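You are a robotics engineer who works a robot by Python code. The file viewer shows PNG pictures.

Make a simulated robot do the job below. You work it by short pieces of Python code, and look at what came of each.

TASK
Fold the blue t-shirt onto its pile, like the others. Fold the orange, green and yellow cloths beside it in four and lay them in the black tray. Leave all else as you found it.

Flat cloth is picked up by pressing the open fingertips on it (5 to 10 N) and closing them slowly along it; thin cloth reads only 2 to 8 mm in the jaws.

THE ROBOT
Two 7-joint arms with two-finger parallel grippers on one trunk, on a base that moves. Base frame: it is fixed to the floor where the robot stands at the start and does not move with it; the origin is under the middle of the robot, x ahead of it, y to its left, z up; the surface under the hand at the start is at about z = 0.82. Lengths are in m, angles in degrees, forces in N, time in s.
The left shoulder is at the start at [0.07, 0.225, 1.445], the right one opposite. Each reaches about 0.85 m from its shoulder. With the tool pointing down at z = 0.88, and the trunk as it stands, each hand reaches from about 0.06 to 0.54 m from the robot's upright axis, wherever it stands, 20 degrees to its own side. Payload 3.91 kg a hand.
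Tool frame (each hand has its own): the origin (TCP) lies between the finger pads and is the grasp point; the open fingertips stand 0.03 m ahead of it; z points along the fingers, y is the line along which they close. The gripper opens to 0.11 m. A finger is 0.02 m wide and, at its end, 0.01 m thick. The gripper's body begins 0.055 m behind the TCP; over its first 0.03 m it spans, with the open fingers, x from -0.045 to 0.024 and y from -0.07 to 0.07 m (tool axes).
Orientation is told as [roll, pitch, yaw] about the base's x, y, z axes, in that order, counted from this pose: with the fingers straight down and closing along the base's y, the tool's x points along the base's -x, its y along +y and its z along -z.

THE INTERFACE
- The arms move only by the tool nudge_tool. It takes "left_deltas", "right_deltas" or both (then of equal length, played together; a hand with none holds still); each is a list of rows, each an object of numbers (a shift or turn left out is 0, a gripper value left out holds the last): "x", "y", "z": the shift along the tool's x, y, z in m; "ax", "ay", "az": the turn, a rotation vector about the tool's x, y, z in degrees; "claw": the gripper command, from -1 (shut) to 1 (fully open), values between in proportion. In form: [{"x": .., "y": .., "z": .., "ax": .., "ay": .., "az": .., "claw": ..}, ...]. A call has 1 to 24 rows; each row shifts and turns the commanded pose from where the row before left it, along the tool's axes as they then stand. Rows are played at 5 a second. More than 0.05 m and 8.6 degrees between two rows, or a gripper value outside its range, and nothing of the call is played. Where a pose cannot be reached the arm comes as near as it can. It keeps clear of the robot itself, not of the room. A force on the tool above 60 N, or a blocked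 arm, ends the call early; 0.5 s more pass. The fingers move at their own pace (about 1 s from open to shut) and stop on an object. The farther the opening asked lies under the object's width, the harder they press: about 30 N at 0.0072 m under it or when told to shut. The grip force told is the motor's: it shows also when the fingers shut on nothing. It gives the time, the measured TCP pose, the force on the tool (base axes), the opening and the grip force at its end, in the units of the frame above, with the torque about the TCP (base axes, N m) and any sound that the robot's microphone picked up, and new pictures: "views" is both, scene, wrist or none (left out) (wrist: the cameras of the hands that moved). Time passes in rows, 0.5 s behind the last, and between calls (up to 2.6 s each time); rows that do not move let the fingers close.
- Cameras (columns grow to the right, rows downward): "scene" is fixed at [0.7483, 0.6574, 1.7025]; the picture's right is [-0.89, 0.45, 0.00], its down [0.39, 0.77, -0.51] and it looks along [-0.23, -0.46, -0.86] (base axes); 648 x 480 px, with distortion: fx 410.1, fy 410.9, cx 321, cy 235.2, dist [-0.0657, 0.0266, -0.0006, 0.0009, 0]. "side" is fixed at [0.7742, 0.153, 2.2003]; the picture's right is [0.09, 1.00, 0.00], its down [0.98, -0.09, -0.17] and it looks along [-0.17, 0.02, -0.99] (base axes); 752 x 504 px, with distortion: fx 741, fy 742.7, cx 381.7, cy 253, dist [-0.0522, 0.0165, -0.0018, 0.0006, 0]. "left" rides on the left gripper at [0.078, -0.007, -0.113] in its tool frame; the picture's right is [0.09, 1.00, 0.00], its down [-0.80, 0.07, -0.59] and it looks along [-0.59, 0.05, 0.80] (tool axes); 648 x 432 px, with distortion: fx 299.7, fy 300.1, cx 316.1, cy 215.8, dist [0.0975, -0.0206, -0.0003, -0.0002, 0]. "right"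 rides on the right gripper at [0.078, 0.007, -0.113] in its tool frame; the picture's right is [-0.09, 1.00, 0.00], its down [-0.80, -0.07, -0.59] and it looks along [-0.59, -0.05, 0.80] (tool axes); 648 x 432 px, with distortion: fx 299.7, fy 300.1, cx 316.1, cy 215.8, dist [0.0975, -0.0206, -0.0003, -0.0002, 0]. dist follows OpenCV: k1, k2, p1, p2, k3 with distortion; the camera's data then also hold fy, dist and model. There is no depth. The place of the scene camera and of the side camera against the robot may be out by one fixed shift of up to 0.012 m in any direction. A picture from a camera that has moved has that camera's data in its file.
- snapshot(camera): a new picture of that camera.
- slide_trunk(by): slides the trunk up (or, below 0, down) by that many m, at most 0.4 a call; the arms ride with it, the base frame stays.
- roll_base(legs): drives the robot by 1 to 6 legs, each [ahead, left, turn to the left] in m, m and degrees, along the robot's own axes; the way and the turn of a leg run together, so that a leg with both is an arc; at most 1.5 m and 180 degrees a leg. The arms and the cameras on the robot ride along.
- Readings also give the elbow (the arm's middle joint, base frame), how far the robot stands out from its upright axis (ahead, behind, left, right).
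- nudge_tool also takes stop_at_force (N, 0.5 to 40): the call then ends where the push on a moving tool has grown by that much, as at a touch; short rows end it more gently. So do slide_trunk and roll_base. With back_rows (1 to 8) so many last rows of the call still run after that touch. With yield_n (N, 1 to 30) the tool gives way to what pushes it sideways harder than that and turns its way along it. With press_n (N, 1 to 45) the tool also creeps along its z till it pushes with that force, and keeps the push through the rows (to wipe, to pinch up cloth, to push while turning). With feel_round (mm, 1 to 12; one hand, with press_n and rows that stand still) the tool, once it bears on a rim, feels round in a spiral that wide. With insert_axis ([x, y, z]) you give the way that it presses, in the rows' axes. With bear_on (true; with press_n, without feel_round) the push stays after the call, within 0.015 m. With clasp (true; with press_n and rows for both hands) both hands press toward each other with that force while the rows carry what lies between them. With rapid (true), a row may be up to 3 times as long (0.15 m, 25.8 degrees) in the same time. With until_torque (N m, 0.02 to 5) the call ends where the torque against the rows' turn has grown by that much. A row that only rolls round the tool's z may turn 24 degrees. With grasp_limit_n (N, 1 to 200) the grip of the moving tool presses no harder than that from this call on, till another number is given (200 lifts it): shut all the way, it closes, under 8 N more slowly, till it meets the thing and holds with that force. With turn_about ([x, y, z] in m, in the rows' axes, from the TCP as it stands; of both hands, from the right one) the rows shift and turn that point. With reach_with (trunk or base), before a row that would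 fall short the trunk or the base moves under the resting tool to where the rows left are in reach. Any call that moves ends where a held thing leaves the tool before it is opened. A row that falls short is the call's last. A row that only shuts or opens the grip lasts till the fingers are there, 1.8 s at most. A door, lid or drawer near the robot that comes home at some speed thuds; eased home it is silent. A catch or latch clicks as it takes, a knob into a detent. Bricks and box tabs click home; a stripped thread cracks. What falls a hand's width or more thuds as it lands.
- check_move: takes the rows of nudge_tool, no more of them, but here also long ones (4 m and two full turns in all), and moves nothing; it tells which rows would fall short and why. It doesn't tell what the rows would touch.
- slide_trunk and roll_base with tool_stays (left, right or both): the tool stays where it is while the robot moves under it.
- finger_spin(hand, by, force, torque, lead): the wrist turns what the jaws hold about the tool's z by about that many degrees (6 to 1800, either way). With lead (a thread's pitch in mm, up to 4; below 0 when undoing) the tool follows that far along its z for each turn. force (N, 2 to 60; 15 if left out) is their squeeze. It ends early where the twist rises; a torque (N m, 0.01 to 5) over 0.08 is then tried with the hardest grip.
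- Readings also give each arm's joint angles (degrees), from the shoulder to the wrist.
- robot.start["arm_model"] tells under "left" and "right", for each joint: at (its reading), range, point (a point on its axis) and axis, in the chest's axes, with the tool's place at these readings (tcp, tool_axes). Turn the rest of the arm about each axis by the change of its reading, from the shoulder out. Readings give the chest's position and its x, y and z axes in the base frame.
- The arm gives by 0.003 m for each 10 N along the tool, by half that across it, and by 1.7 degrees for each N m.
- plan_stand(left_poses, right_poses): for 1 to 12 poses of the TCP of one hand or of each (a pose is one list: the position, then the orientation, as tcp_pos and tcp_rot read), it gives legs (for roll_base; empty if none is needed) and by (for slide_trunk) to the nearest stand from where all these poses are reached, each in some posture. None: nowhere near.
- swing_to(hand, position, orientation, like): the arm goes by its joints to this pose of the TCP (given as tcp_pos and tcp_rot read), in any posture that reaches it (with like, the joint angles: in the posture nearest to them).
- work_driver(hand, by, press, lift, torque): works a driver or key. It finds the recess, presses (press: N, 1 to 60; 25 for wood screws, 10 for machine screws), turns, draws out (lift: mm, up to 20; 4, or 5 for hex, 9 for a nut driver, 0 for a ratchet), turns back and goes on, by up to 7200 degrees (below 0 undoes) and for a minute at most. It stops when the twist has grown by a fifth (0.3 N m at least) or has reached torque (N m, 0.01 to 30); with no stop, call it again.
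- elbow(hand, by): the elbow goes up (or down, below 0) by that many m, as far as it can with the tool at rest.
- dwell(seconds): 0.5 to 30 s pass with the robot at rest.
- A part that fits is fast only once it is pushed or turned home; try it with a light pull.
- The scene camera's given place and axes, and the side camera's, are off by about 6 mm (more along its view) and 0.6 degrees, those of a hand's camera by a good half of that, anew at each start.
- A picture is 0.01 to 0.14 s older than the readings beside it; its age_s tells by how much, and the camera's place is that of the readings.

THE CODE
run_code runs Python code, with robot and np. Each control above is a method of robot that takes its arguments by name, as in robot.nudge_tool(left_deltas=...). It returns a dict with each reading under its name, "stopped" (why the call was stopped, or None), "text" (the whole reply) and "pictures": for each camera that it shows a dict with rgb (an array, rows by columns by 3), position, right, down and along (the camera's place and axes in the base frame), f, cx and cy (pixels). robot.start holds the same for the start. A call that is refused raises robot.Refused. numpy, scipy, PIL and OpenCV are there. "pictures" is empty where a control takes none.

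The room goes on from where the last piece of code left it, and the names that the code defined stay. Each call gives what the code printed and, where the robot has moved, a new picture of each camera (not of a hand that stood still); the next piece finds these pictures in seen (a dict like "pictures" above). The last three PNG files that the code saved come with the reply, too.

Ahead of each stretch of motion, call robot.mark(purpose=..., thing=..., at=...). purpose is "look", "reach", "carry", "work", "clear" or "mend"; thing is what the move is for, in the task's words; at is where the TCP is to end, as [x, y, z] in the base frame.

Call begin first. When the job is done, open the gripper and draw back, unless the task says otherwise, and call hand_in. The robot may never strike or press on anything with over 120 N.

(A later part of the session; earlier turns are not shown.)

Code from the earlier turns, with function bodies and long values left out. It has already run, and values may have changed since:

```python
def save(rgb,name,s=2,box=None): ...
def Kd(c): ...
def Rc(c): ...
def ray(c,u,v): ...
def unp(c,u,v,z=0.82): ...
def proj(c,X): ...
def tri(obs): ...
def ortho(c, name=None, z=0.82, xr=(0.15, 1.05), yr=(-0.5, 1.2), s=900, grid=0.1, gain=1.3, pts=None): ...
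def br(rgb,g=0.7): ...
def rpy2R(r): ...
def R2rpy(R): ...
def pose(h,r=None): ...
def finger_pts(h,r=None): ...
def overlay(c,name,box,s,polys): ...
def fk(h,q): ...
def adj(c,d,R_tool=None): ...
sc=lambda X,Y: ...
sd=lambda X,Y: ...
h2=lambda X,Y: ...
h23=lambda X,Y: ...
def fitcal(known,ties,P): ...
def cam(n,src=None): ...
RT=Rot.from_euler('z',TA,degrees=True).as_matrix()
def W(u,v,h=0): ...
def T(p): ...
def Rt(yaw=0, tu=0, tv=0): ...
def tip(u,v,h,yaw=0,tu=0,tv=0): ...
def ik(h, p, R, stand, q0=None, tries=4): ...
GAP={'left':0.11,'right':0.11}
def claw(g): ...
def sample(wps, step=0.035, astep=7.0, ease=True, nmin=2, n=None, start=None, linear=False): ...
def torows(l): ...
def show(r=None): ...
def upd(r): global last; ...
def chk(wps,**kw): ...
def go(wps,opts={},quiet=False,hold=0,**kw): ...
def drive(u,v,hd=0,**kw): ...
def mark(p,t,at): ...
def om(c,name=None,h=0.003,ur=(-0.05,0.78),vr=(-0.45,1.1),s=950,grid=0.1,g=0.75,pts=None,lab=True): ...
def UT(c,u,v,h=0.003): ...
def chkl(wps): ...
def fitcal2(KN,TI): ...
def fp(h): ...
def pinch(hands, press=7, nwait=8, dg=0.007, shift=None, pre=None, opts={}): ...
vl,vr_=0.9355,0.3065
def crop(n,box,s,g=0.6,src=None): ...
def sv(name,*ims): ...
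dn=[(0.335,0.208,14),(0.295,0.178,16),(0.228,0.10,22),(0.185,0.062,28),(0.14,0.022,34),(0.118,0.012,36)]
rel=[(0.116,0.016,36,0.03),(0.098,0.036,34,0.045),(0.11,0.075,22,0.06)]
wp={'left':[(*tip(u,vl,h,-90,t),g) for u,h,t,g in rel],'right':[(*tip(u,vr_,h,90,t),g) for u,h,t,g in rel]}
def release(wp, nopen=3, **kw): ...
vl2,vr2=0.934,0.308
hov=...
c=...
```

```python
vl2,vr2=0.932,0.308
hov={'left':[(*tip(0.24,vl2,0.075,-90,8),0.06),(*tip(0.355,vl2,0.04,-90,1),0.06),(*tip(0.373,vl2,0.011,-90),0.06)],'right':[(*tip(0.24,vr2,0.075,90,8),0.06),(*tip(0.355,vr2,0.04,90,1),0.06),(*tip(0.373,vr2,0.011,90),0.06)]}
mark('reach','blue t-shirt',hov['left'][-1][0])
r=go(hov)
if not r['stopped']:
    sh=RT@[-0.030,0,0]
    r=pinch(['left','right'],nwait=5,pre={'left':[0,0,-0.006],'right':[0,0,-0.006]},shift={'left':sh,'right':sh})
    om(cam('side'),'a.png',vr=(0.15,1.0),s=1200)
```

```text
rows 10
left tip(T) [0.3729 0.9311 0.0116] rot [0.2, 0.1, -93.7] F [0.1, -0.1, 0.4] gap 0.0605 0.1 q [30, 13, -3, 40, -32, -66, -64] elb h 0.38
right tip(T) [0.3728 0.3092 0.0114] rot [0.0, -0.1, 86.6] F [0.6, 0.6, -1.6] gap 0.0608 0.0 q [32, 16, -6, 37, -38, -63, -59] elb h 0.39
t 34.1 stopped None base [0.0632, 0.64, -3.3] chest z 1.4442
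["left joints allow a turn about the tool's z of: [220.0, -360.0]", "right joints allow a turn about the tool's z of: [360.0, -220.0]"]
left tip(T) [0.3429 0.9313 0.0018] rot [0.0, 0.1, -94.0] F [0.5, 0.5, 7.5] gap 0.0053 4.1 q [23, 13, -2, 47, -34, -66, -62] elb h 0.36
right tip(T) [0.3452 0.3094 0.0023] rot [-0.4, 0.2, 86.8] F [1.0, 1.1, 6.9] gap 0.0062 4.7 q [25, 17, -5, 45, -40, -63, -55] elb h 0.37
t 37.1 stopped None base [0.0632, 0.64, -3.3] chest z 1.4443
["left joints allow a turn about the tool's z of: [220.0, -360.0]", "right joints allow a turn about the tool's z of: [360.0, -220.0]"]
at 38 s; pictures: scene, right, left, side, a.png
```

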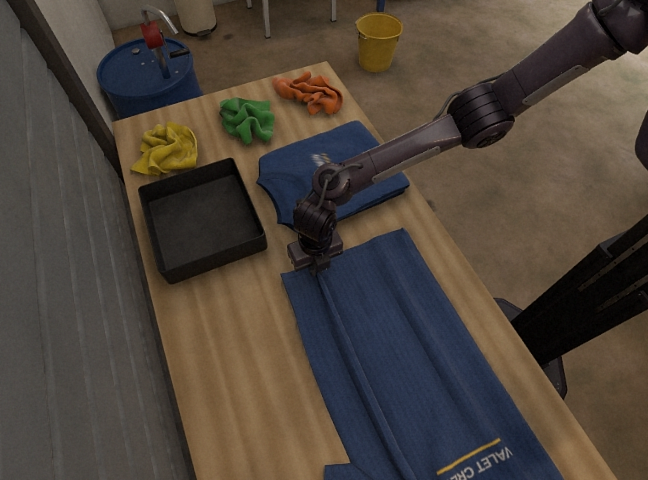

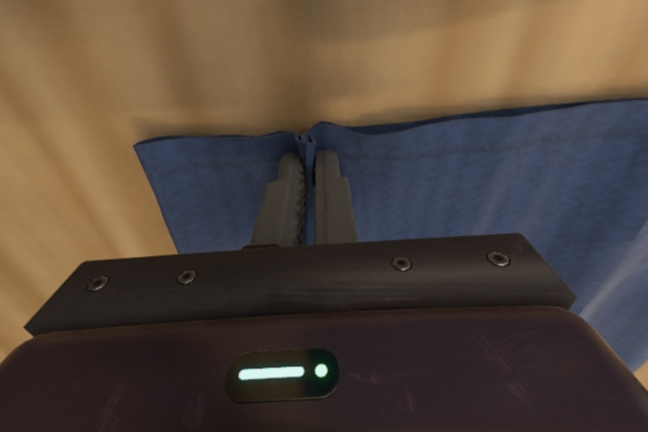

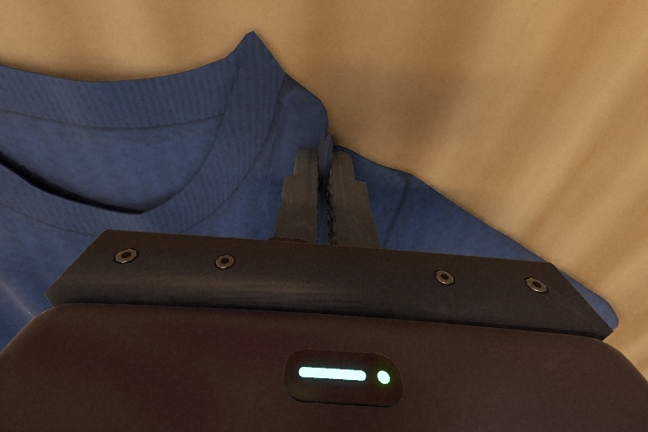

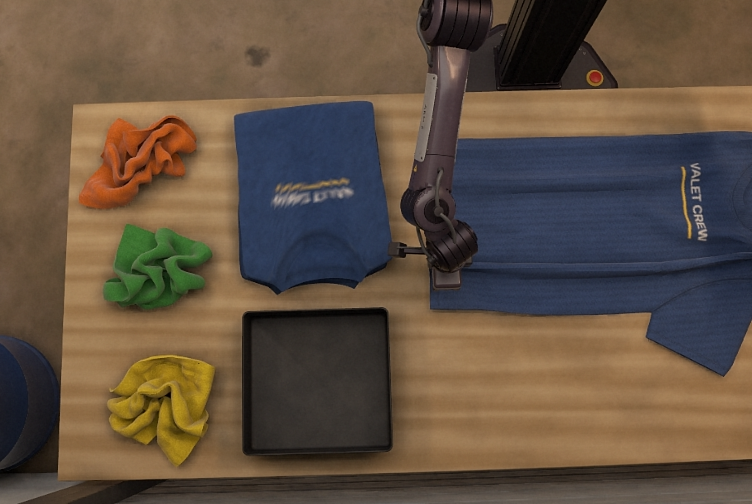

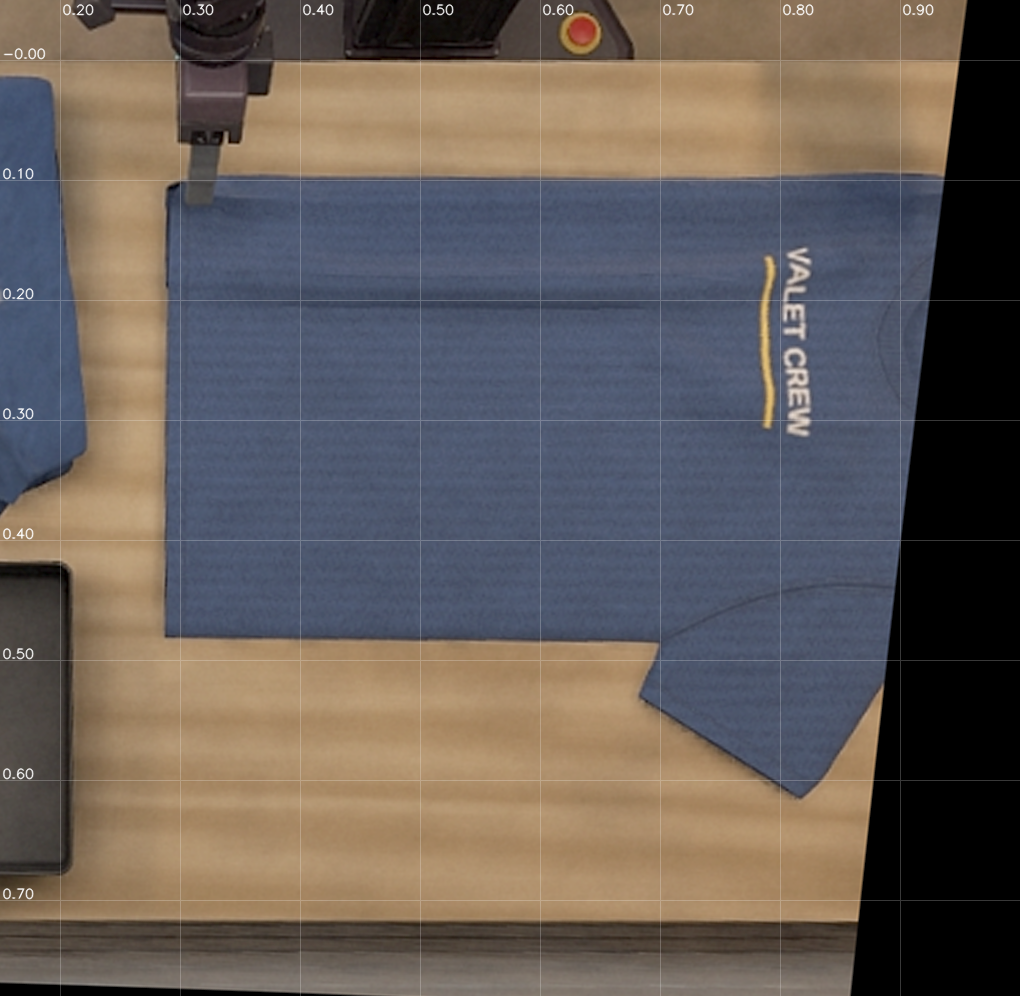

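```python
def fresh(*ns):
    global seen
    for n in ns:
        r=robot.snapshot(camera=n); seen[n]=r['pictures'][n]
sv('a.png',crop('right',(230,100,390,250),4.5),crop('left',(245,90,405,240),4.5))
```

```text
at 38 s; pictures: a.png
```

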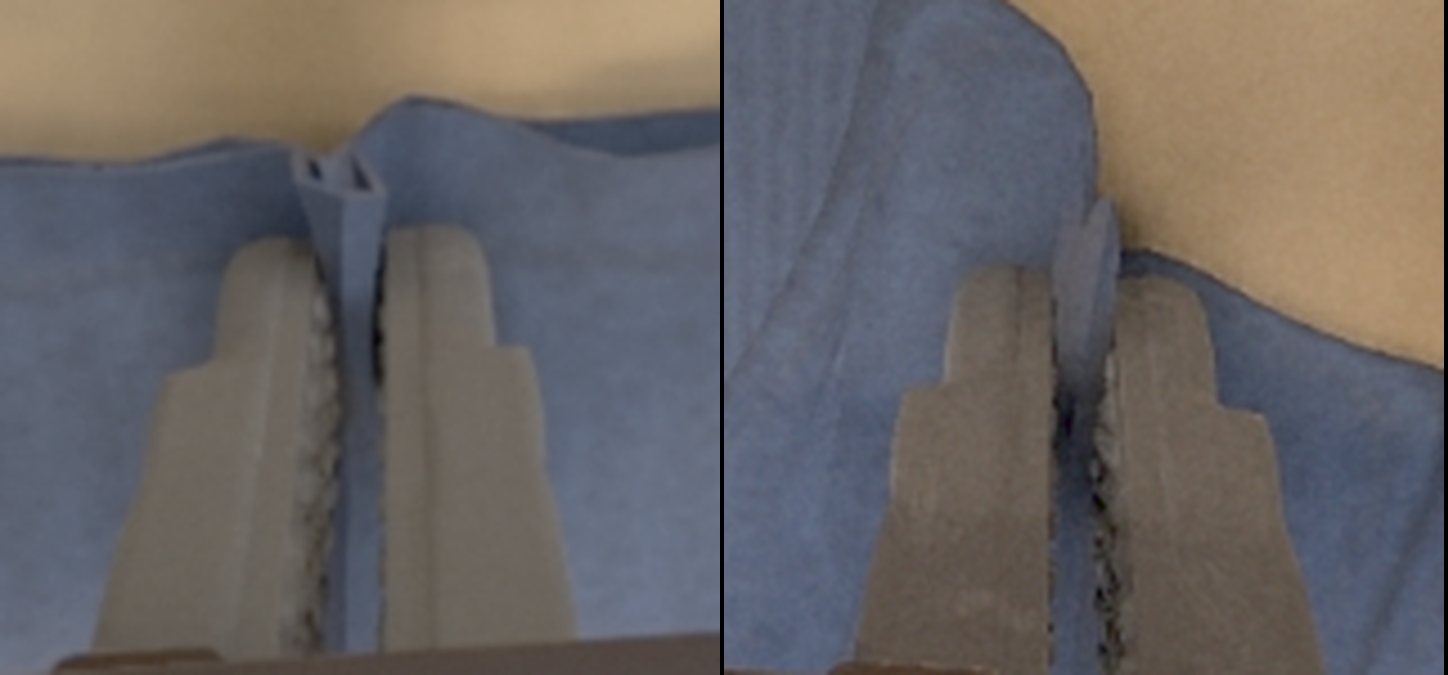

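```python
vl2,vr2=0.9325,0.308
up=[(0.333,0.025,0),(0.25,0.115,0),(0.16,0.198,0),(0.105,0.236,0)]
wp={'left':[tip(u,vl2,h,-90,t) for u,h,t in up],'right':[tip(u,vr2,h,90,t) for u,h,t in up]}
mark('work','blue t-shirt',wp['left'][-1][0])
r=go(wp,step=0.02)
fresh('left','right','side')
sv('a.png',crop('left',(200,0,460,250),3),crop('right',(180,0,440,250),3))
om(cam('side'),'b.png',vr=(0.15,1.0),ur=(-0.15,0.5),s=1200)
```

```text
rows 19
left tip(T) [0.1036 0.9313 0.2321] rot [0.3, 0.0, -93.4] F [-0.1, 0.9, -1.2] gap 0.005 3.8 q [60, 84, -84, 133, -74, -18, 46] elb h 0.6
right tip(T) [0.1038 0.3074 0.2328] rot [0.5, 0.0, 86.0] F [-0.4, 1.0, -2.1] gap 0.0034 29.8 q [53, 87, -76, 132, -74, -16, 43] elb h 0.61
t 46.7 stopped None base [0.0632, 0.64, -3.3] chest z 1.445
["left joints allow a turn about the tool's z of: [210.0, -120.0]", "right joints allow a turn about the tool's z of: [130.0, -210.0]"]
at 47 s; pictures: scene, right, left, side, a.png, b.png
```

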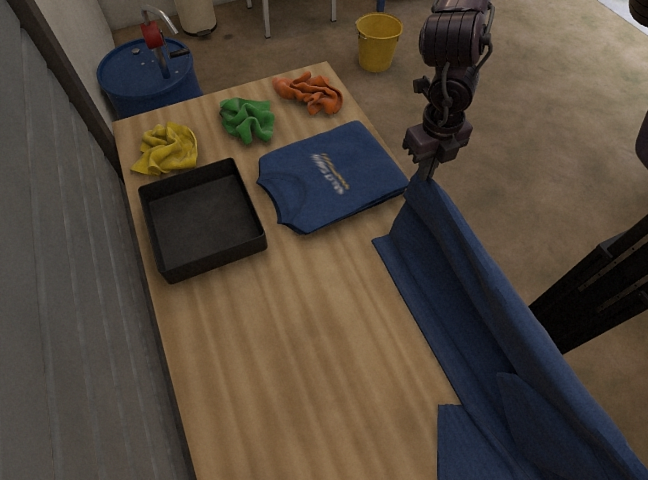

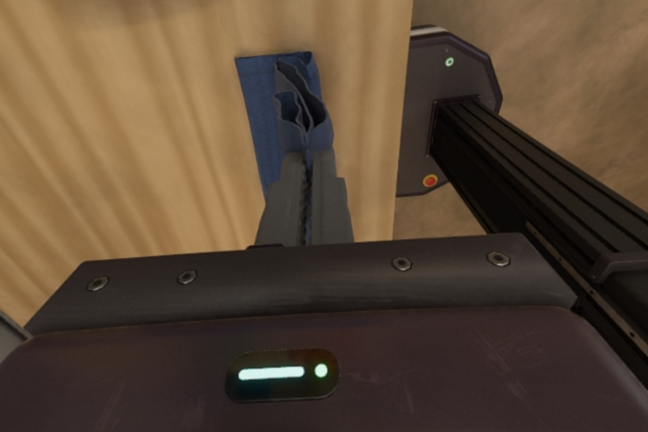

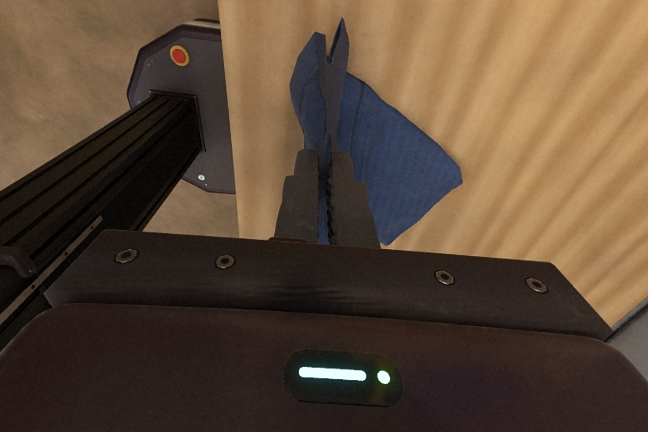

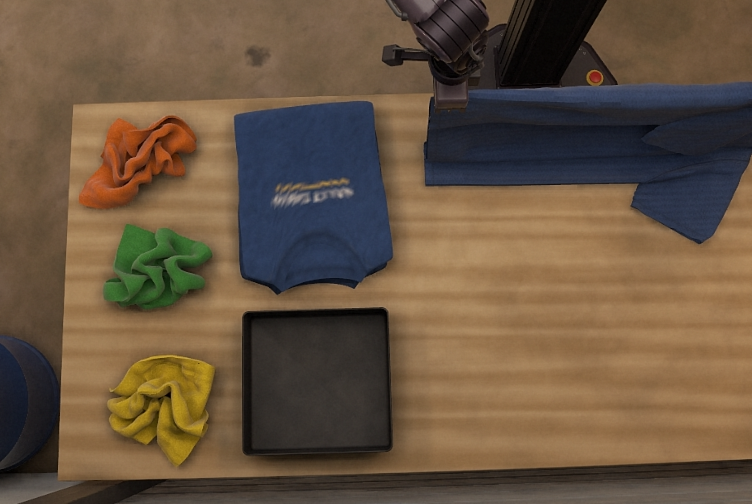

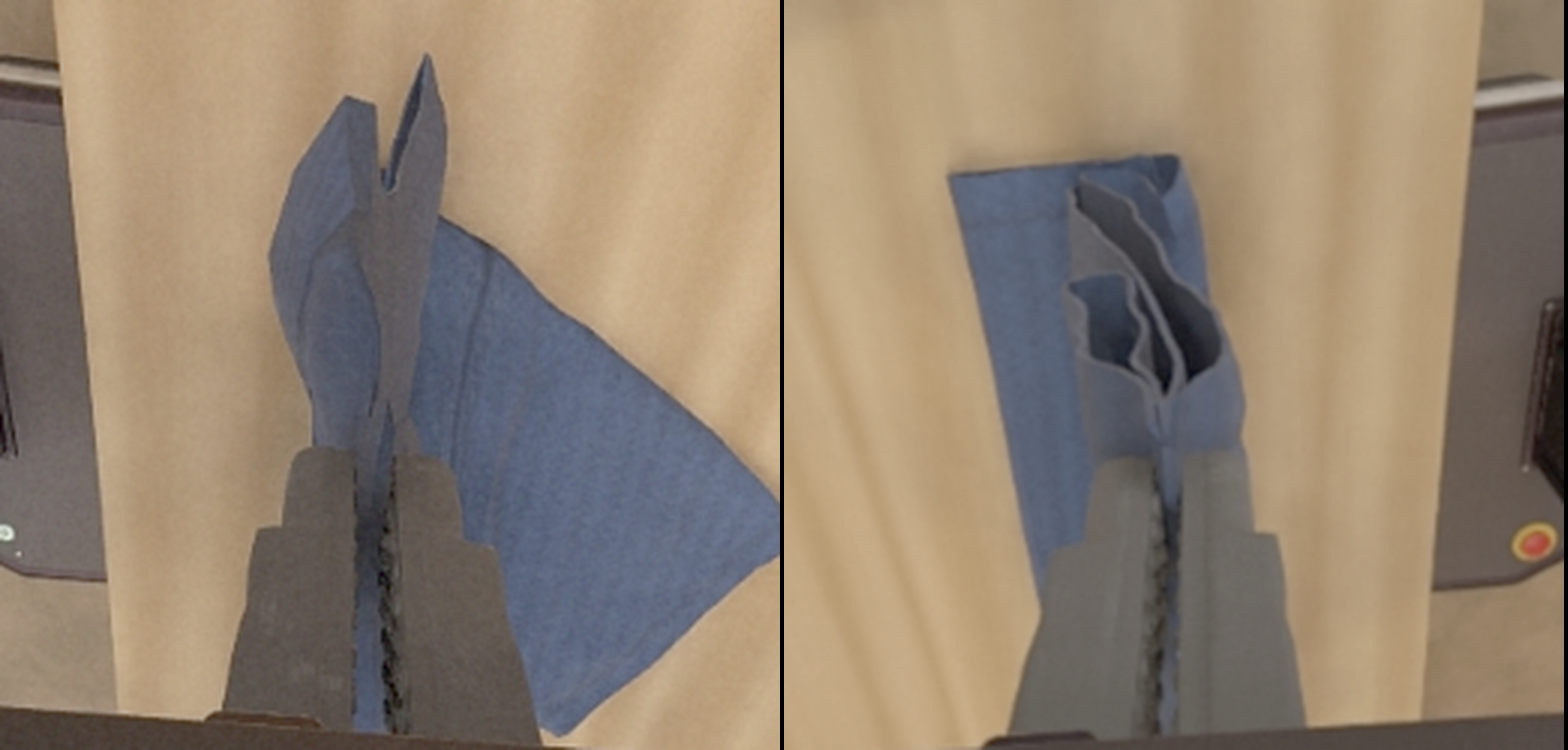

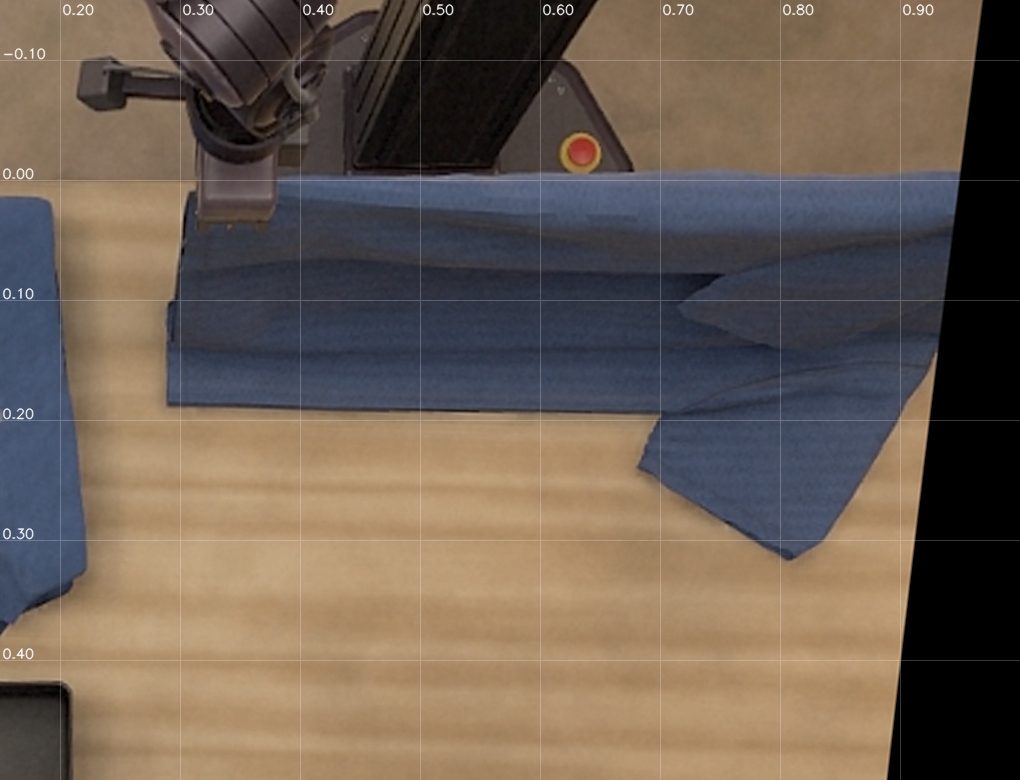

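```python
sv('a.png',crop('side',(600,70,752,260),5),crop('scene',(420,330,648,480),3.5))
dn=[(0.15,0.222,0),(0.197,0.178,0),(0.237,0.125,-2),(0.27,0.088,-5),(0.306,0.062,-9),(0.338,0.028,-13),(0.35,0.011,-14)]
wp={'left':[tip(u,vl2,h,-90,t) for u,h,t in dn],'right':[tip(u,vr2,h,90,t) for u,h,t in dn]}
c=chk(wp,step=0.017)
```

```text
rows 22 every row is in reach
at 47 s; pictures: scene, side, a.png
```

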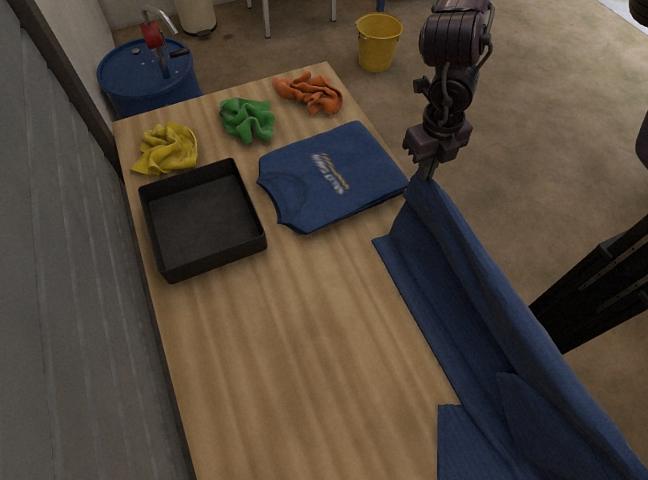

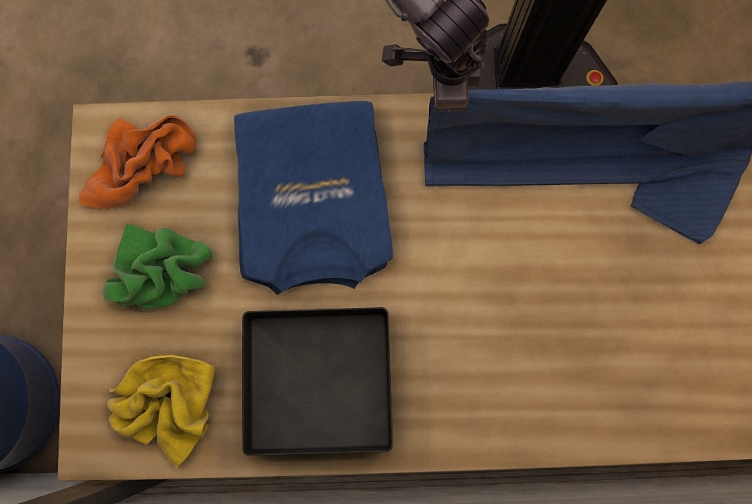

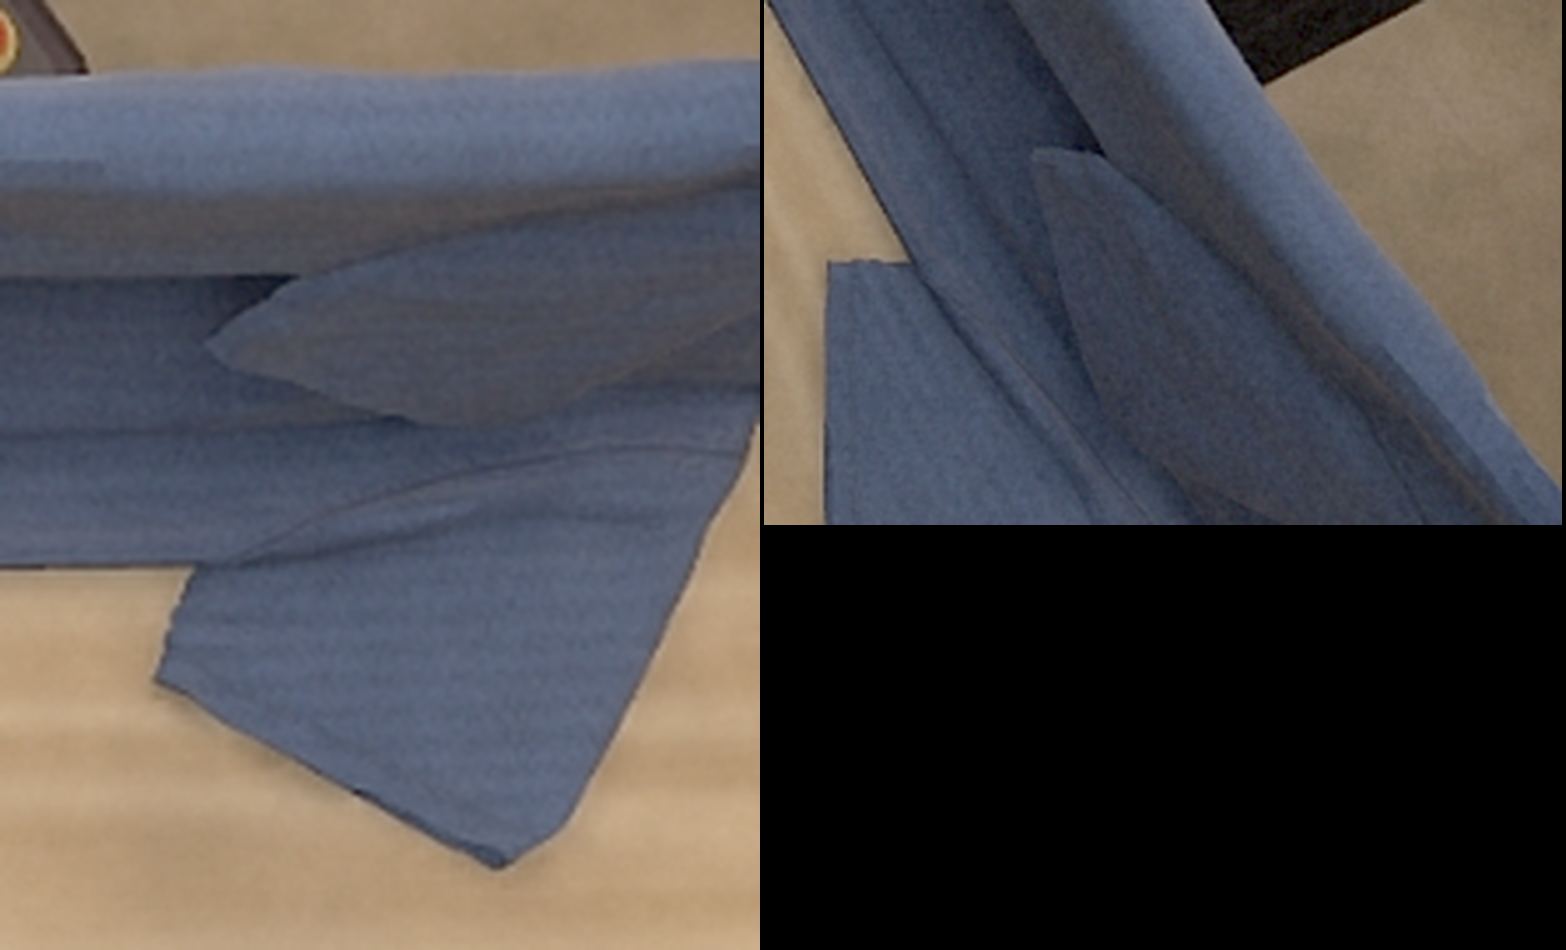

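```python
dn=[(0.15,0.229,0),(0.178,0.21,0),(0.207,0.175,0),(0.24,0.125,-2)]
wp={'left':[tip(u,vl2,h,-90,t) for u,h,t in dn],'right':[tip(u,vr2,h,90,t) for u,h,t in dn]}
mark('work','blue t-shirt',tip(0.35,vl2,0.011,-90,-14)[0])
r=go(wp,step=0.017)
fresh('left','right','side','scene')
sv('a.png',crop('left',(160,0,480,250),2.4),crop('right',(160,0,480,250),2.4))
sv('b.png',crop('side',(560,100,752,290),4),crop('scene',(380,300,610,480),3.4))
```

```text
rows 13
left tip(T) [0.2399 0.9333 0.1245] rot [-2.1, -0.1, -93.5] F [0.1, 0.0, 0.3] gap 0.005 4.5 q [60, 57, -88, 92, -68, -16, 31] elb h 0.54
right tip(T) [0.2406 0.3085 0.125 ] rot [1.8, -0.1, 86.5] F [-0.2, 1.5, -1.9] gap 0.0034 30.2 q [54, 60, -80, 92, -69, -17, 28] elb h 0.53
t 50.1 stopped None base [0.0632, 0.64, -3.3] chest z 1.4446
["left joints allow a turn about the tool's z of: [210.0, -150.0]", "right joints allow a turn about the tool's z of: [150.0, -210.0]"]
at 51 s; pictures: scene, right, left, side, a.png, b.png
```

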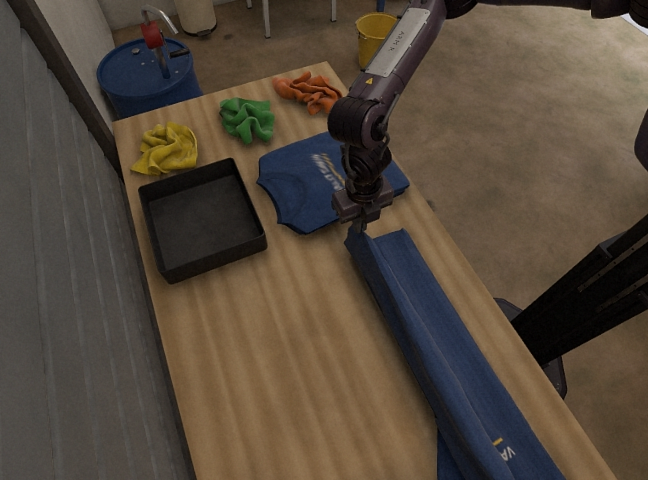

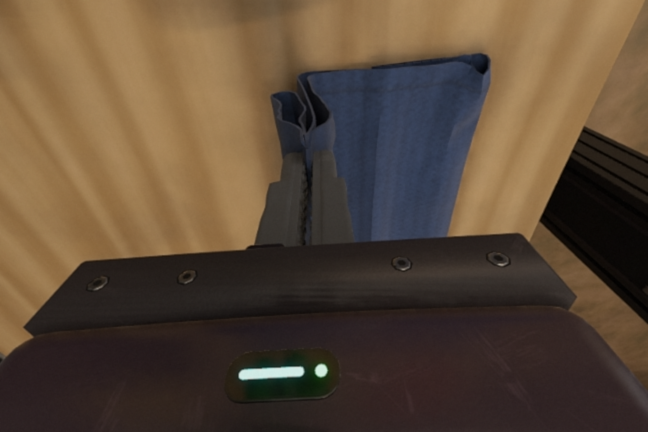

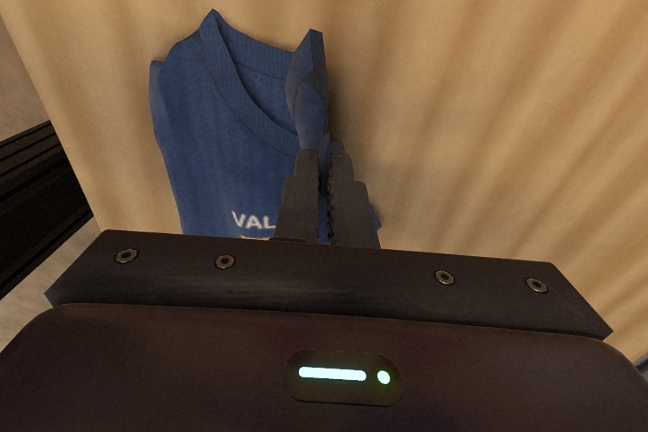

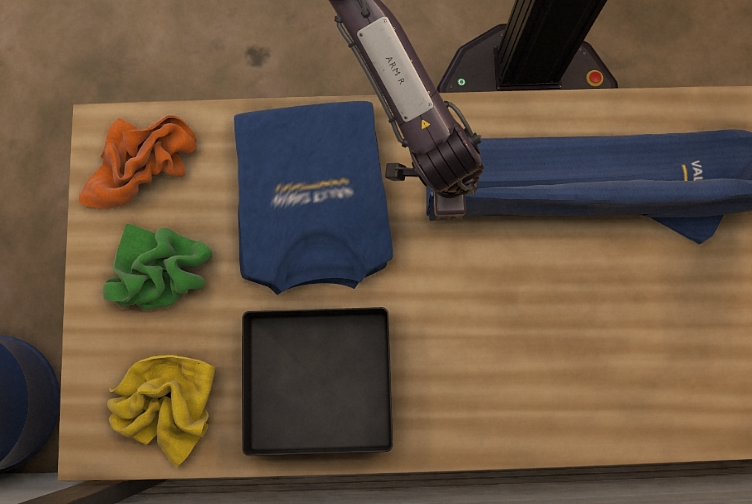

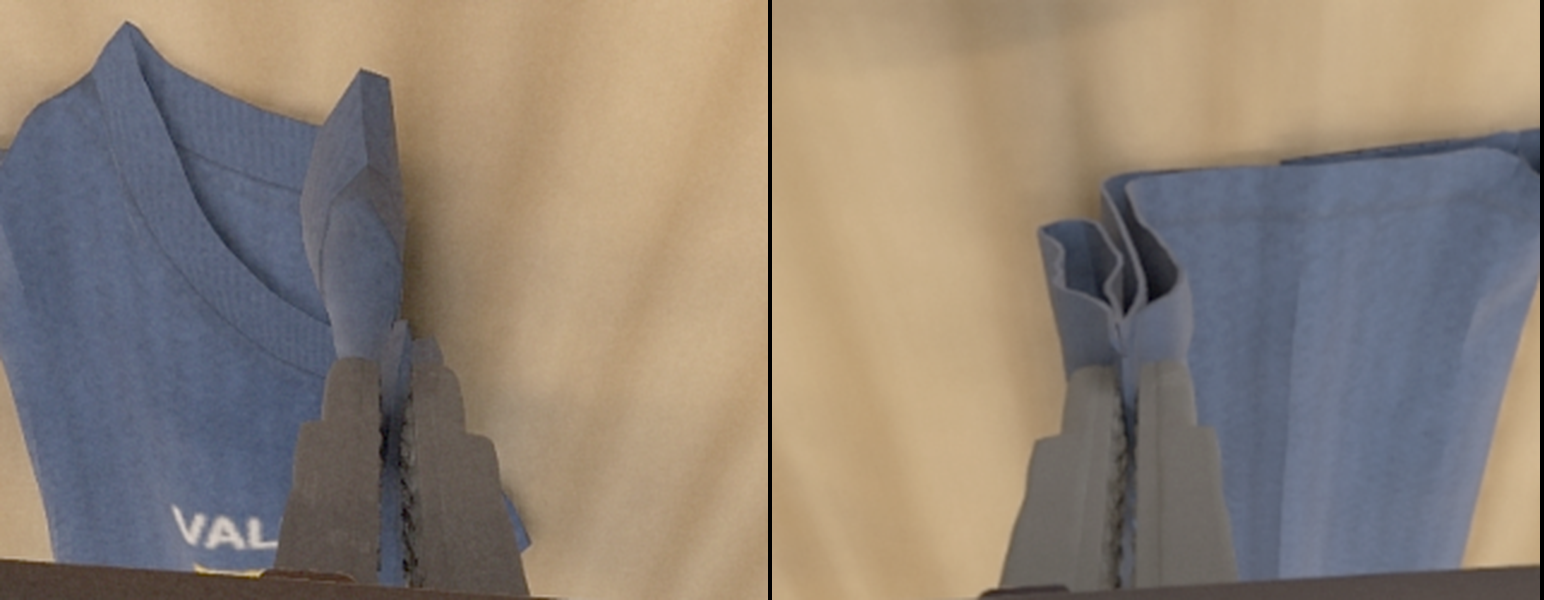

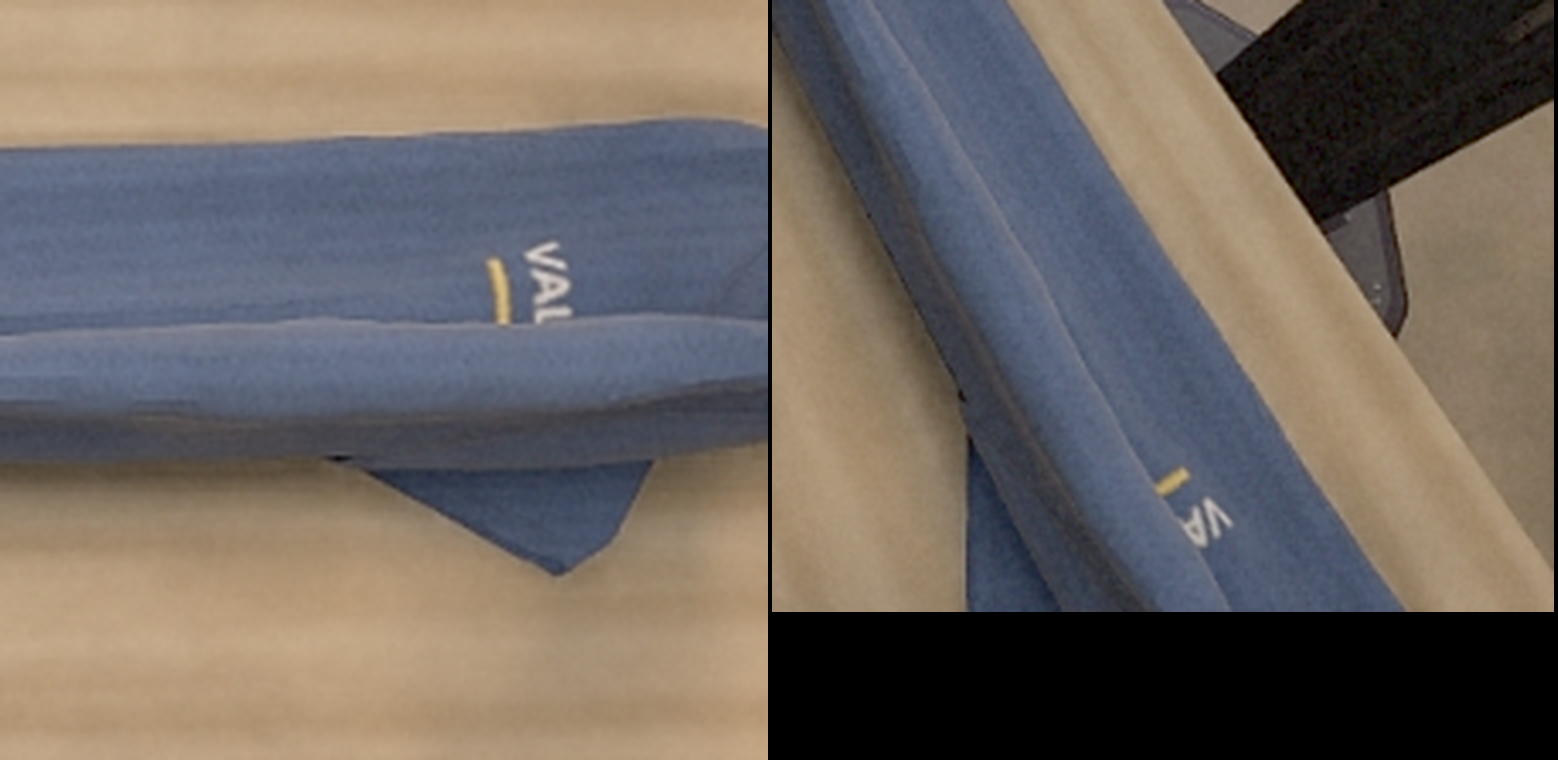

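```python
dn=[(0.265,0.098,-4),(0.287,0.078,-7),(0.317,0.058,-10),(0.341,0.028,-13),(0.35,0.010,-14)]
wp={'left':[tip(u,vl2,h,-90,t) for u,h,t in dn],'right':[tip(u,vr2,h,90,t) for u,h,t in dn]}
r=go(wp,step=0.015)
fresh('left','right','side')
sv('a.png',crop('left',(160,0,480,250),2.4),crop('right',(160,0,480,250),2.4))
om(cam('side'),'b.png',vr=(0.15,1.0),ur=(0,0.5),s=1400)
```

```text
rows 13
left tip(T) [0.3519 0.9325 0.0088] rot [-14.1, -0.1, -93.7] F [0.3, 1.7, 2.9] gap 0.005 4.0 q [49, 9, -4, 6, -20, -68, -78] elb h 0.45
right tip(T) [0.3516 0.3077 0.0084] rot [14.5, 0.1, 86.3] F [0.0, 1.2, 0.6] gap 0.0034 29.7 q [49, 10, -2, 6, -17, -68, -83] elb h 0.44
t 55.3 stopped None base [0.0632, 0.64, -3.3] chest z 1.4448
["left joints allow a turn about the tool's z of: [90.0, -260.0]", "right joints allow a turn about the tool's z of: [290.0, -90.0]"]
at 55 s; pictures: scene, right, left, side, a.png, b.png
```

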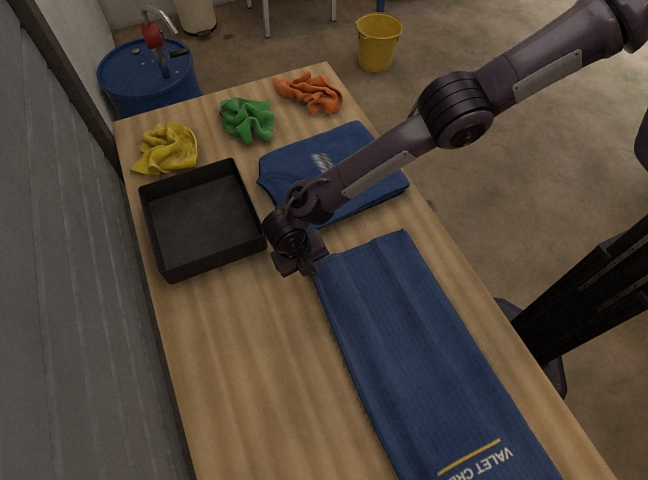

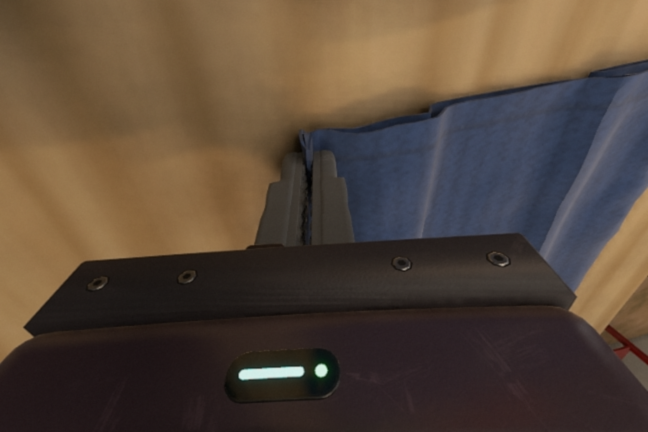

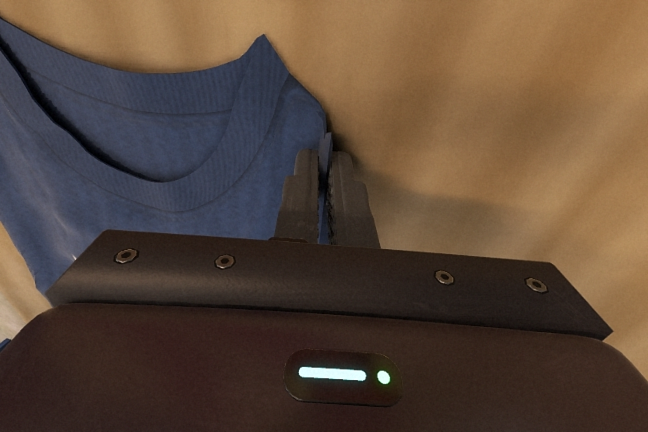

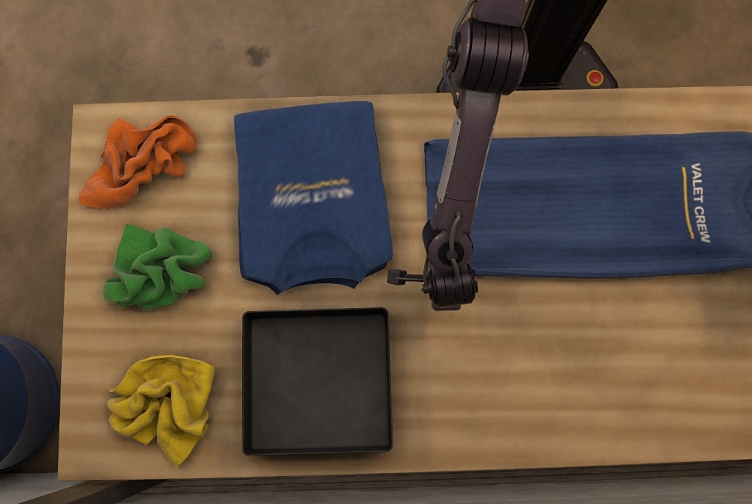

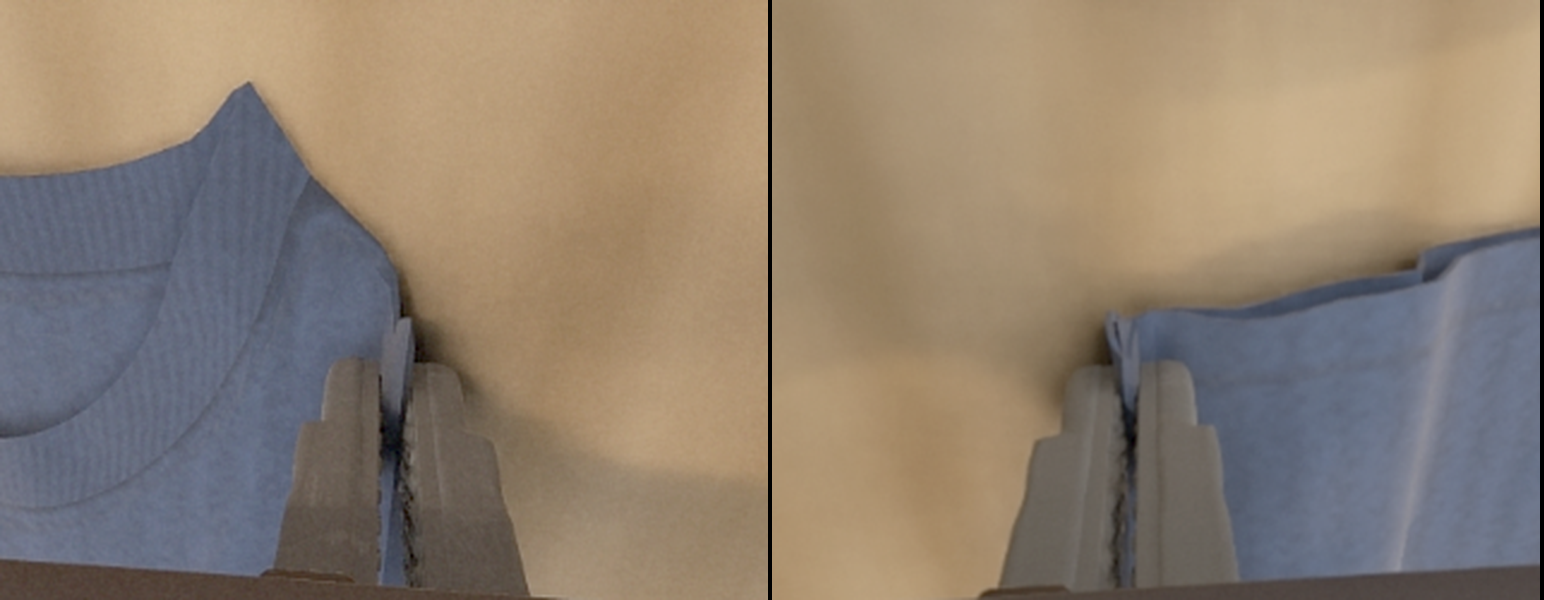

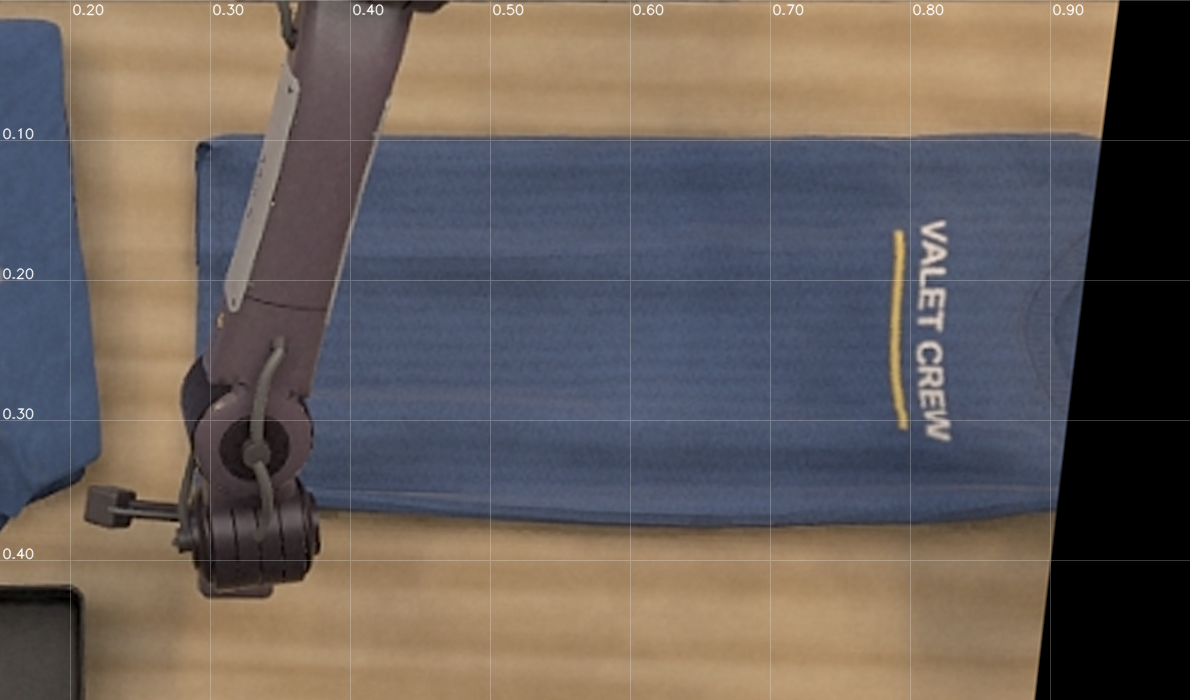

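```python
wp={'left':[(*tip(0.360,vl2,0.014,-90,-9),0.035),(*tip(0.372,vl2,0.045,-90,-4),0.05),(*tip(0.33,0.89,0.085,-75,0),0.065)],
    'right':[(*tip(0.360,vr2,0.014,90,-9),0.035),(*tip(0.372,vr2,0.045,90,-4),0.05),(*tip(0.365,0.35,0.085,75,0),0.065)]}
c=chkl(wp)
if 'every row is in reach' in c['text']:
    mark('clear','blue t-shirt',wp['left'][-1][0])
    r=release(wp,nopen=2,step=0.022)
    fresh('side','left','right','scene')
    om(cam('side'),'b.png',vr=(-0.15,1.0),ur=(-0.02,0.5),s=1300)
```

```text
every row is in reach
left tip(T) [0.3284 0.8894 0.0862] rot [0.1, 0.2, -78.5] F [-0.2, 0.3, -0.3] gap 0.0633 0.1 q [17, 7, 8, 70, -54, -85, -31] elb h 0.35
right tip(T) [0.362  0.3498 0.0855] rot [-0.3, -0.2, 71.6] F [0.8, 0.2, -0.7] gap 0.0638 0.1 q [23, 9, 6, 62, -50, -82, -35] elb h 0.36
t 57.6 stopped None base [0.0632, 0.64, -3.3] chest z 1.4451
at 58 s; pictures: scene, right, left, side, b.png
```

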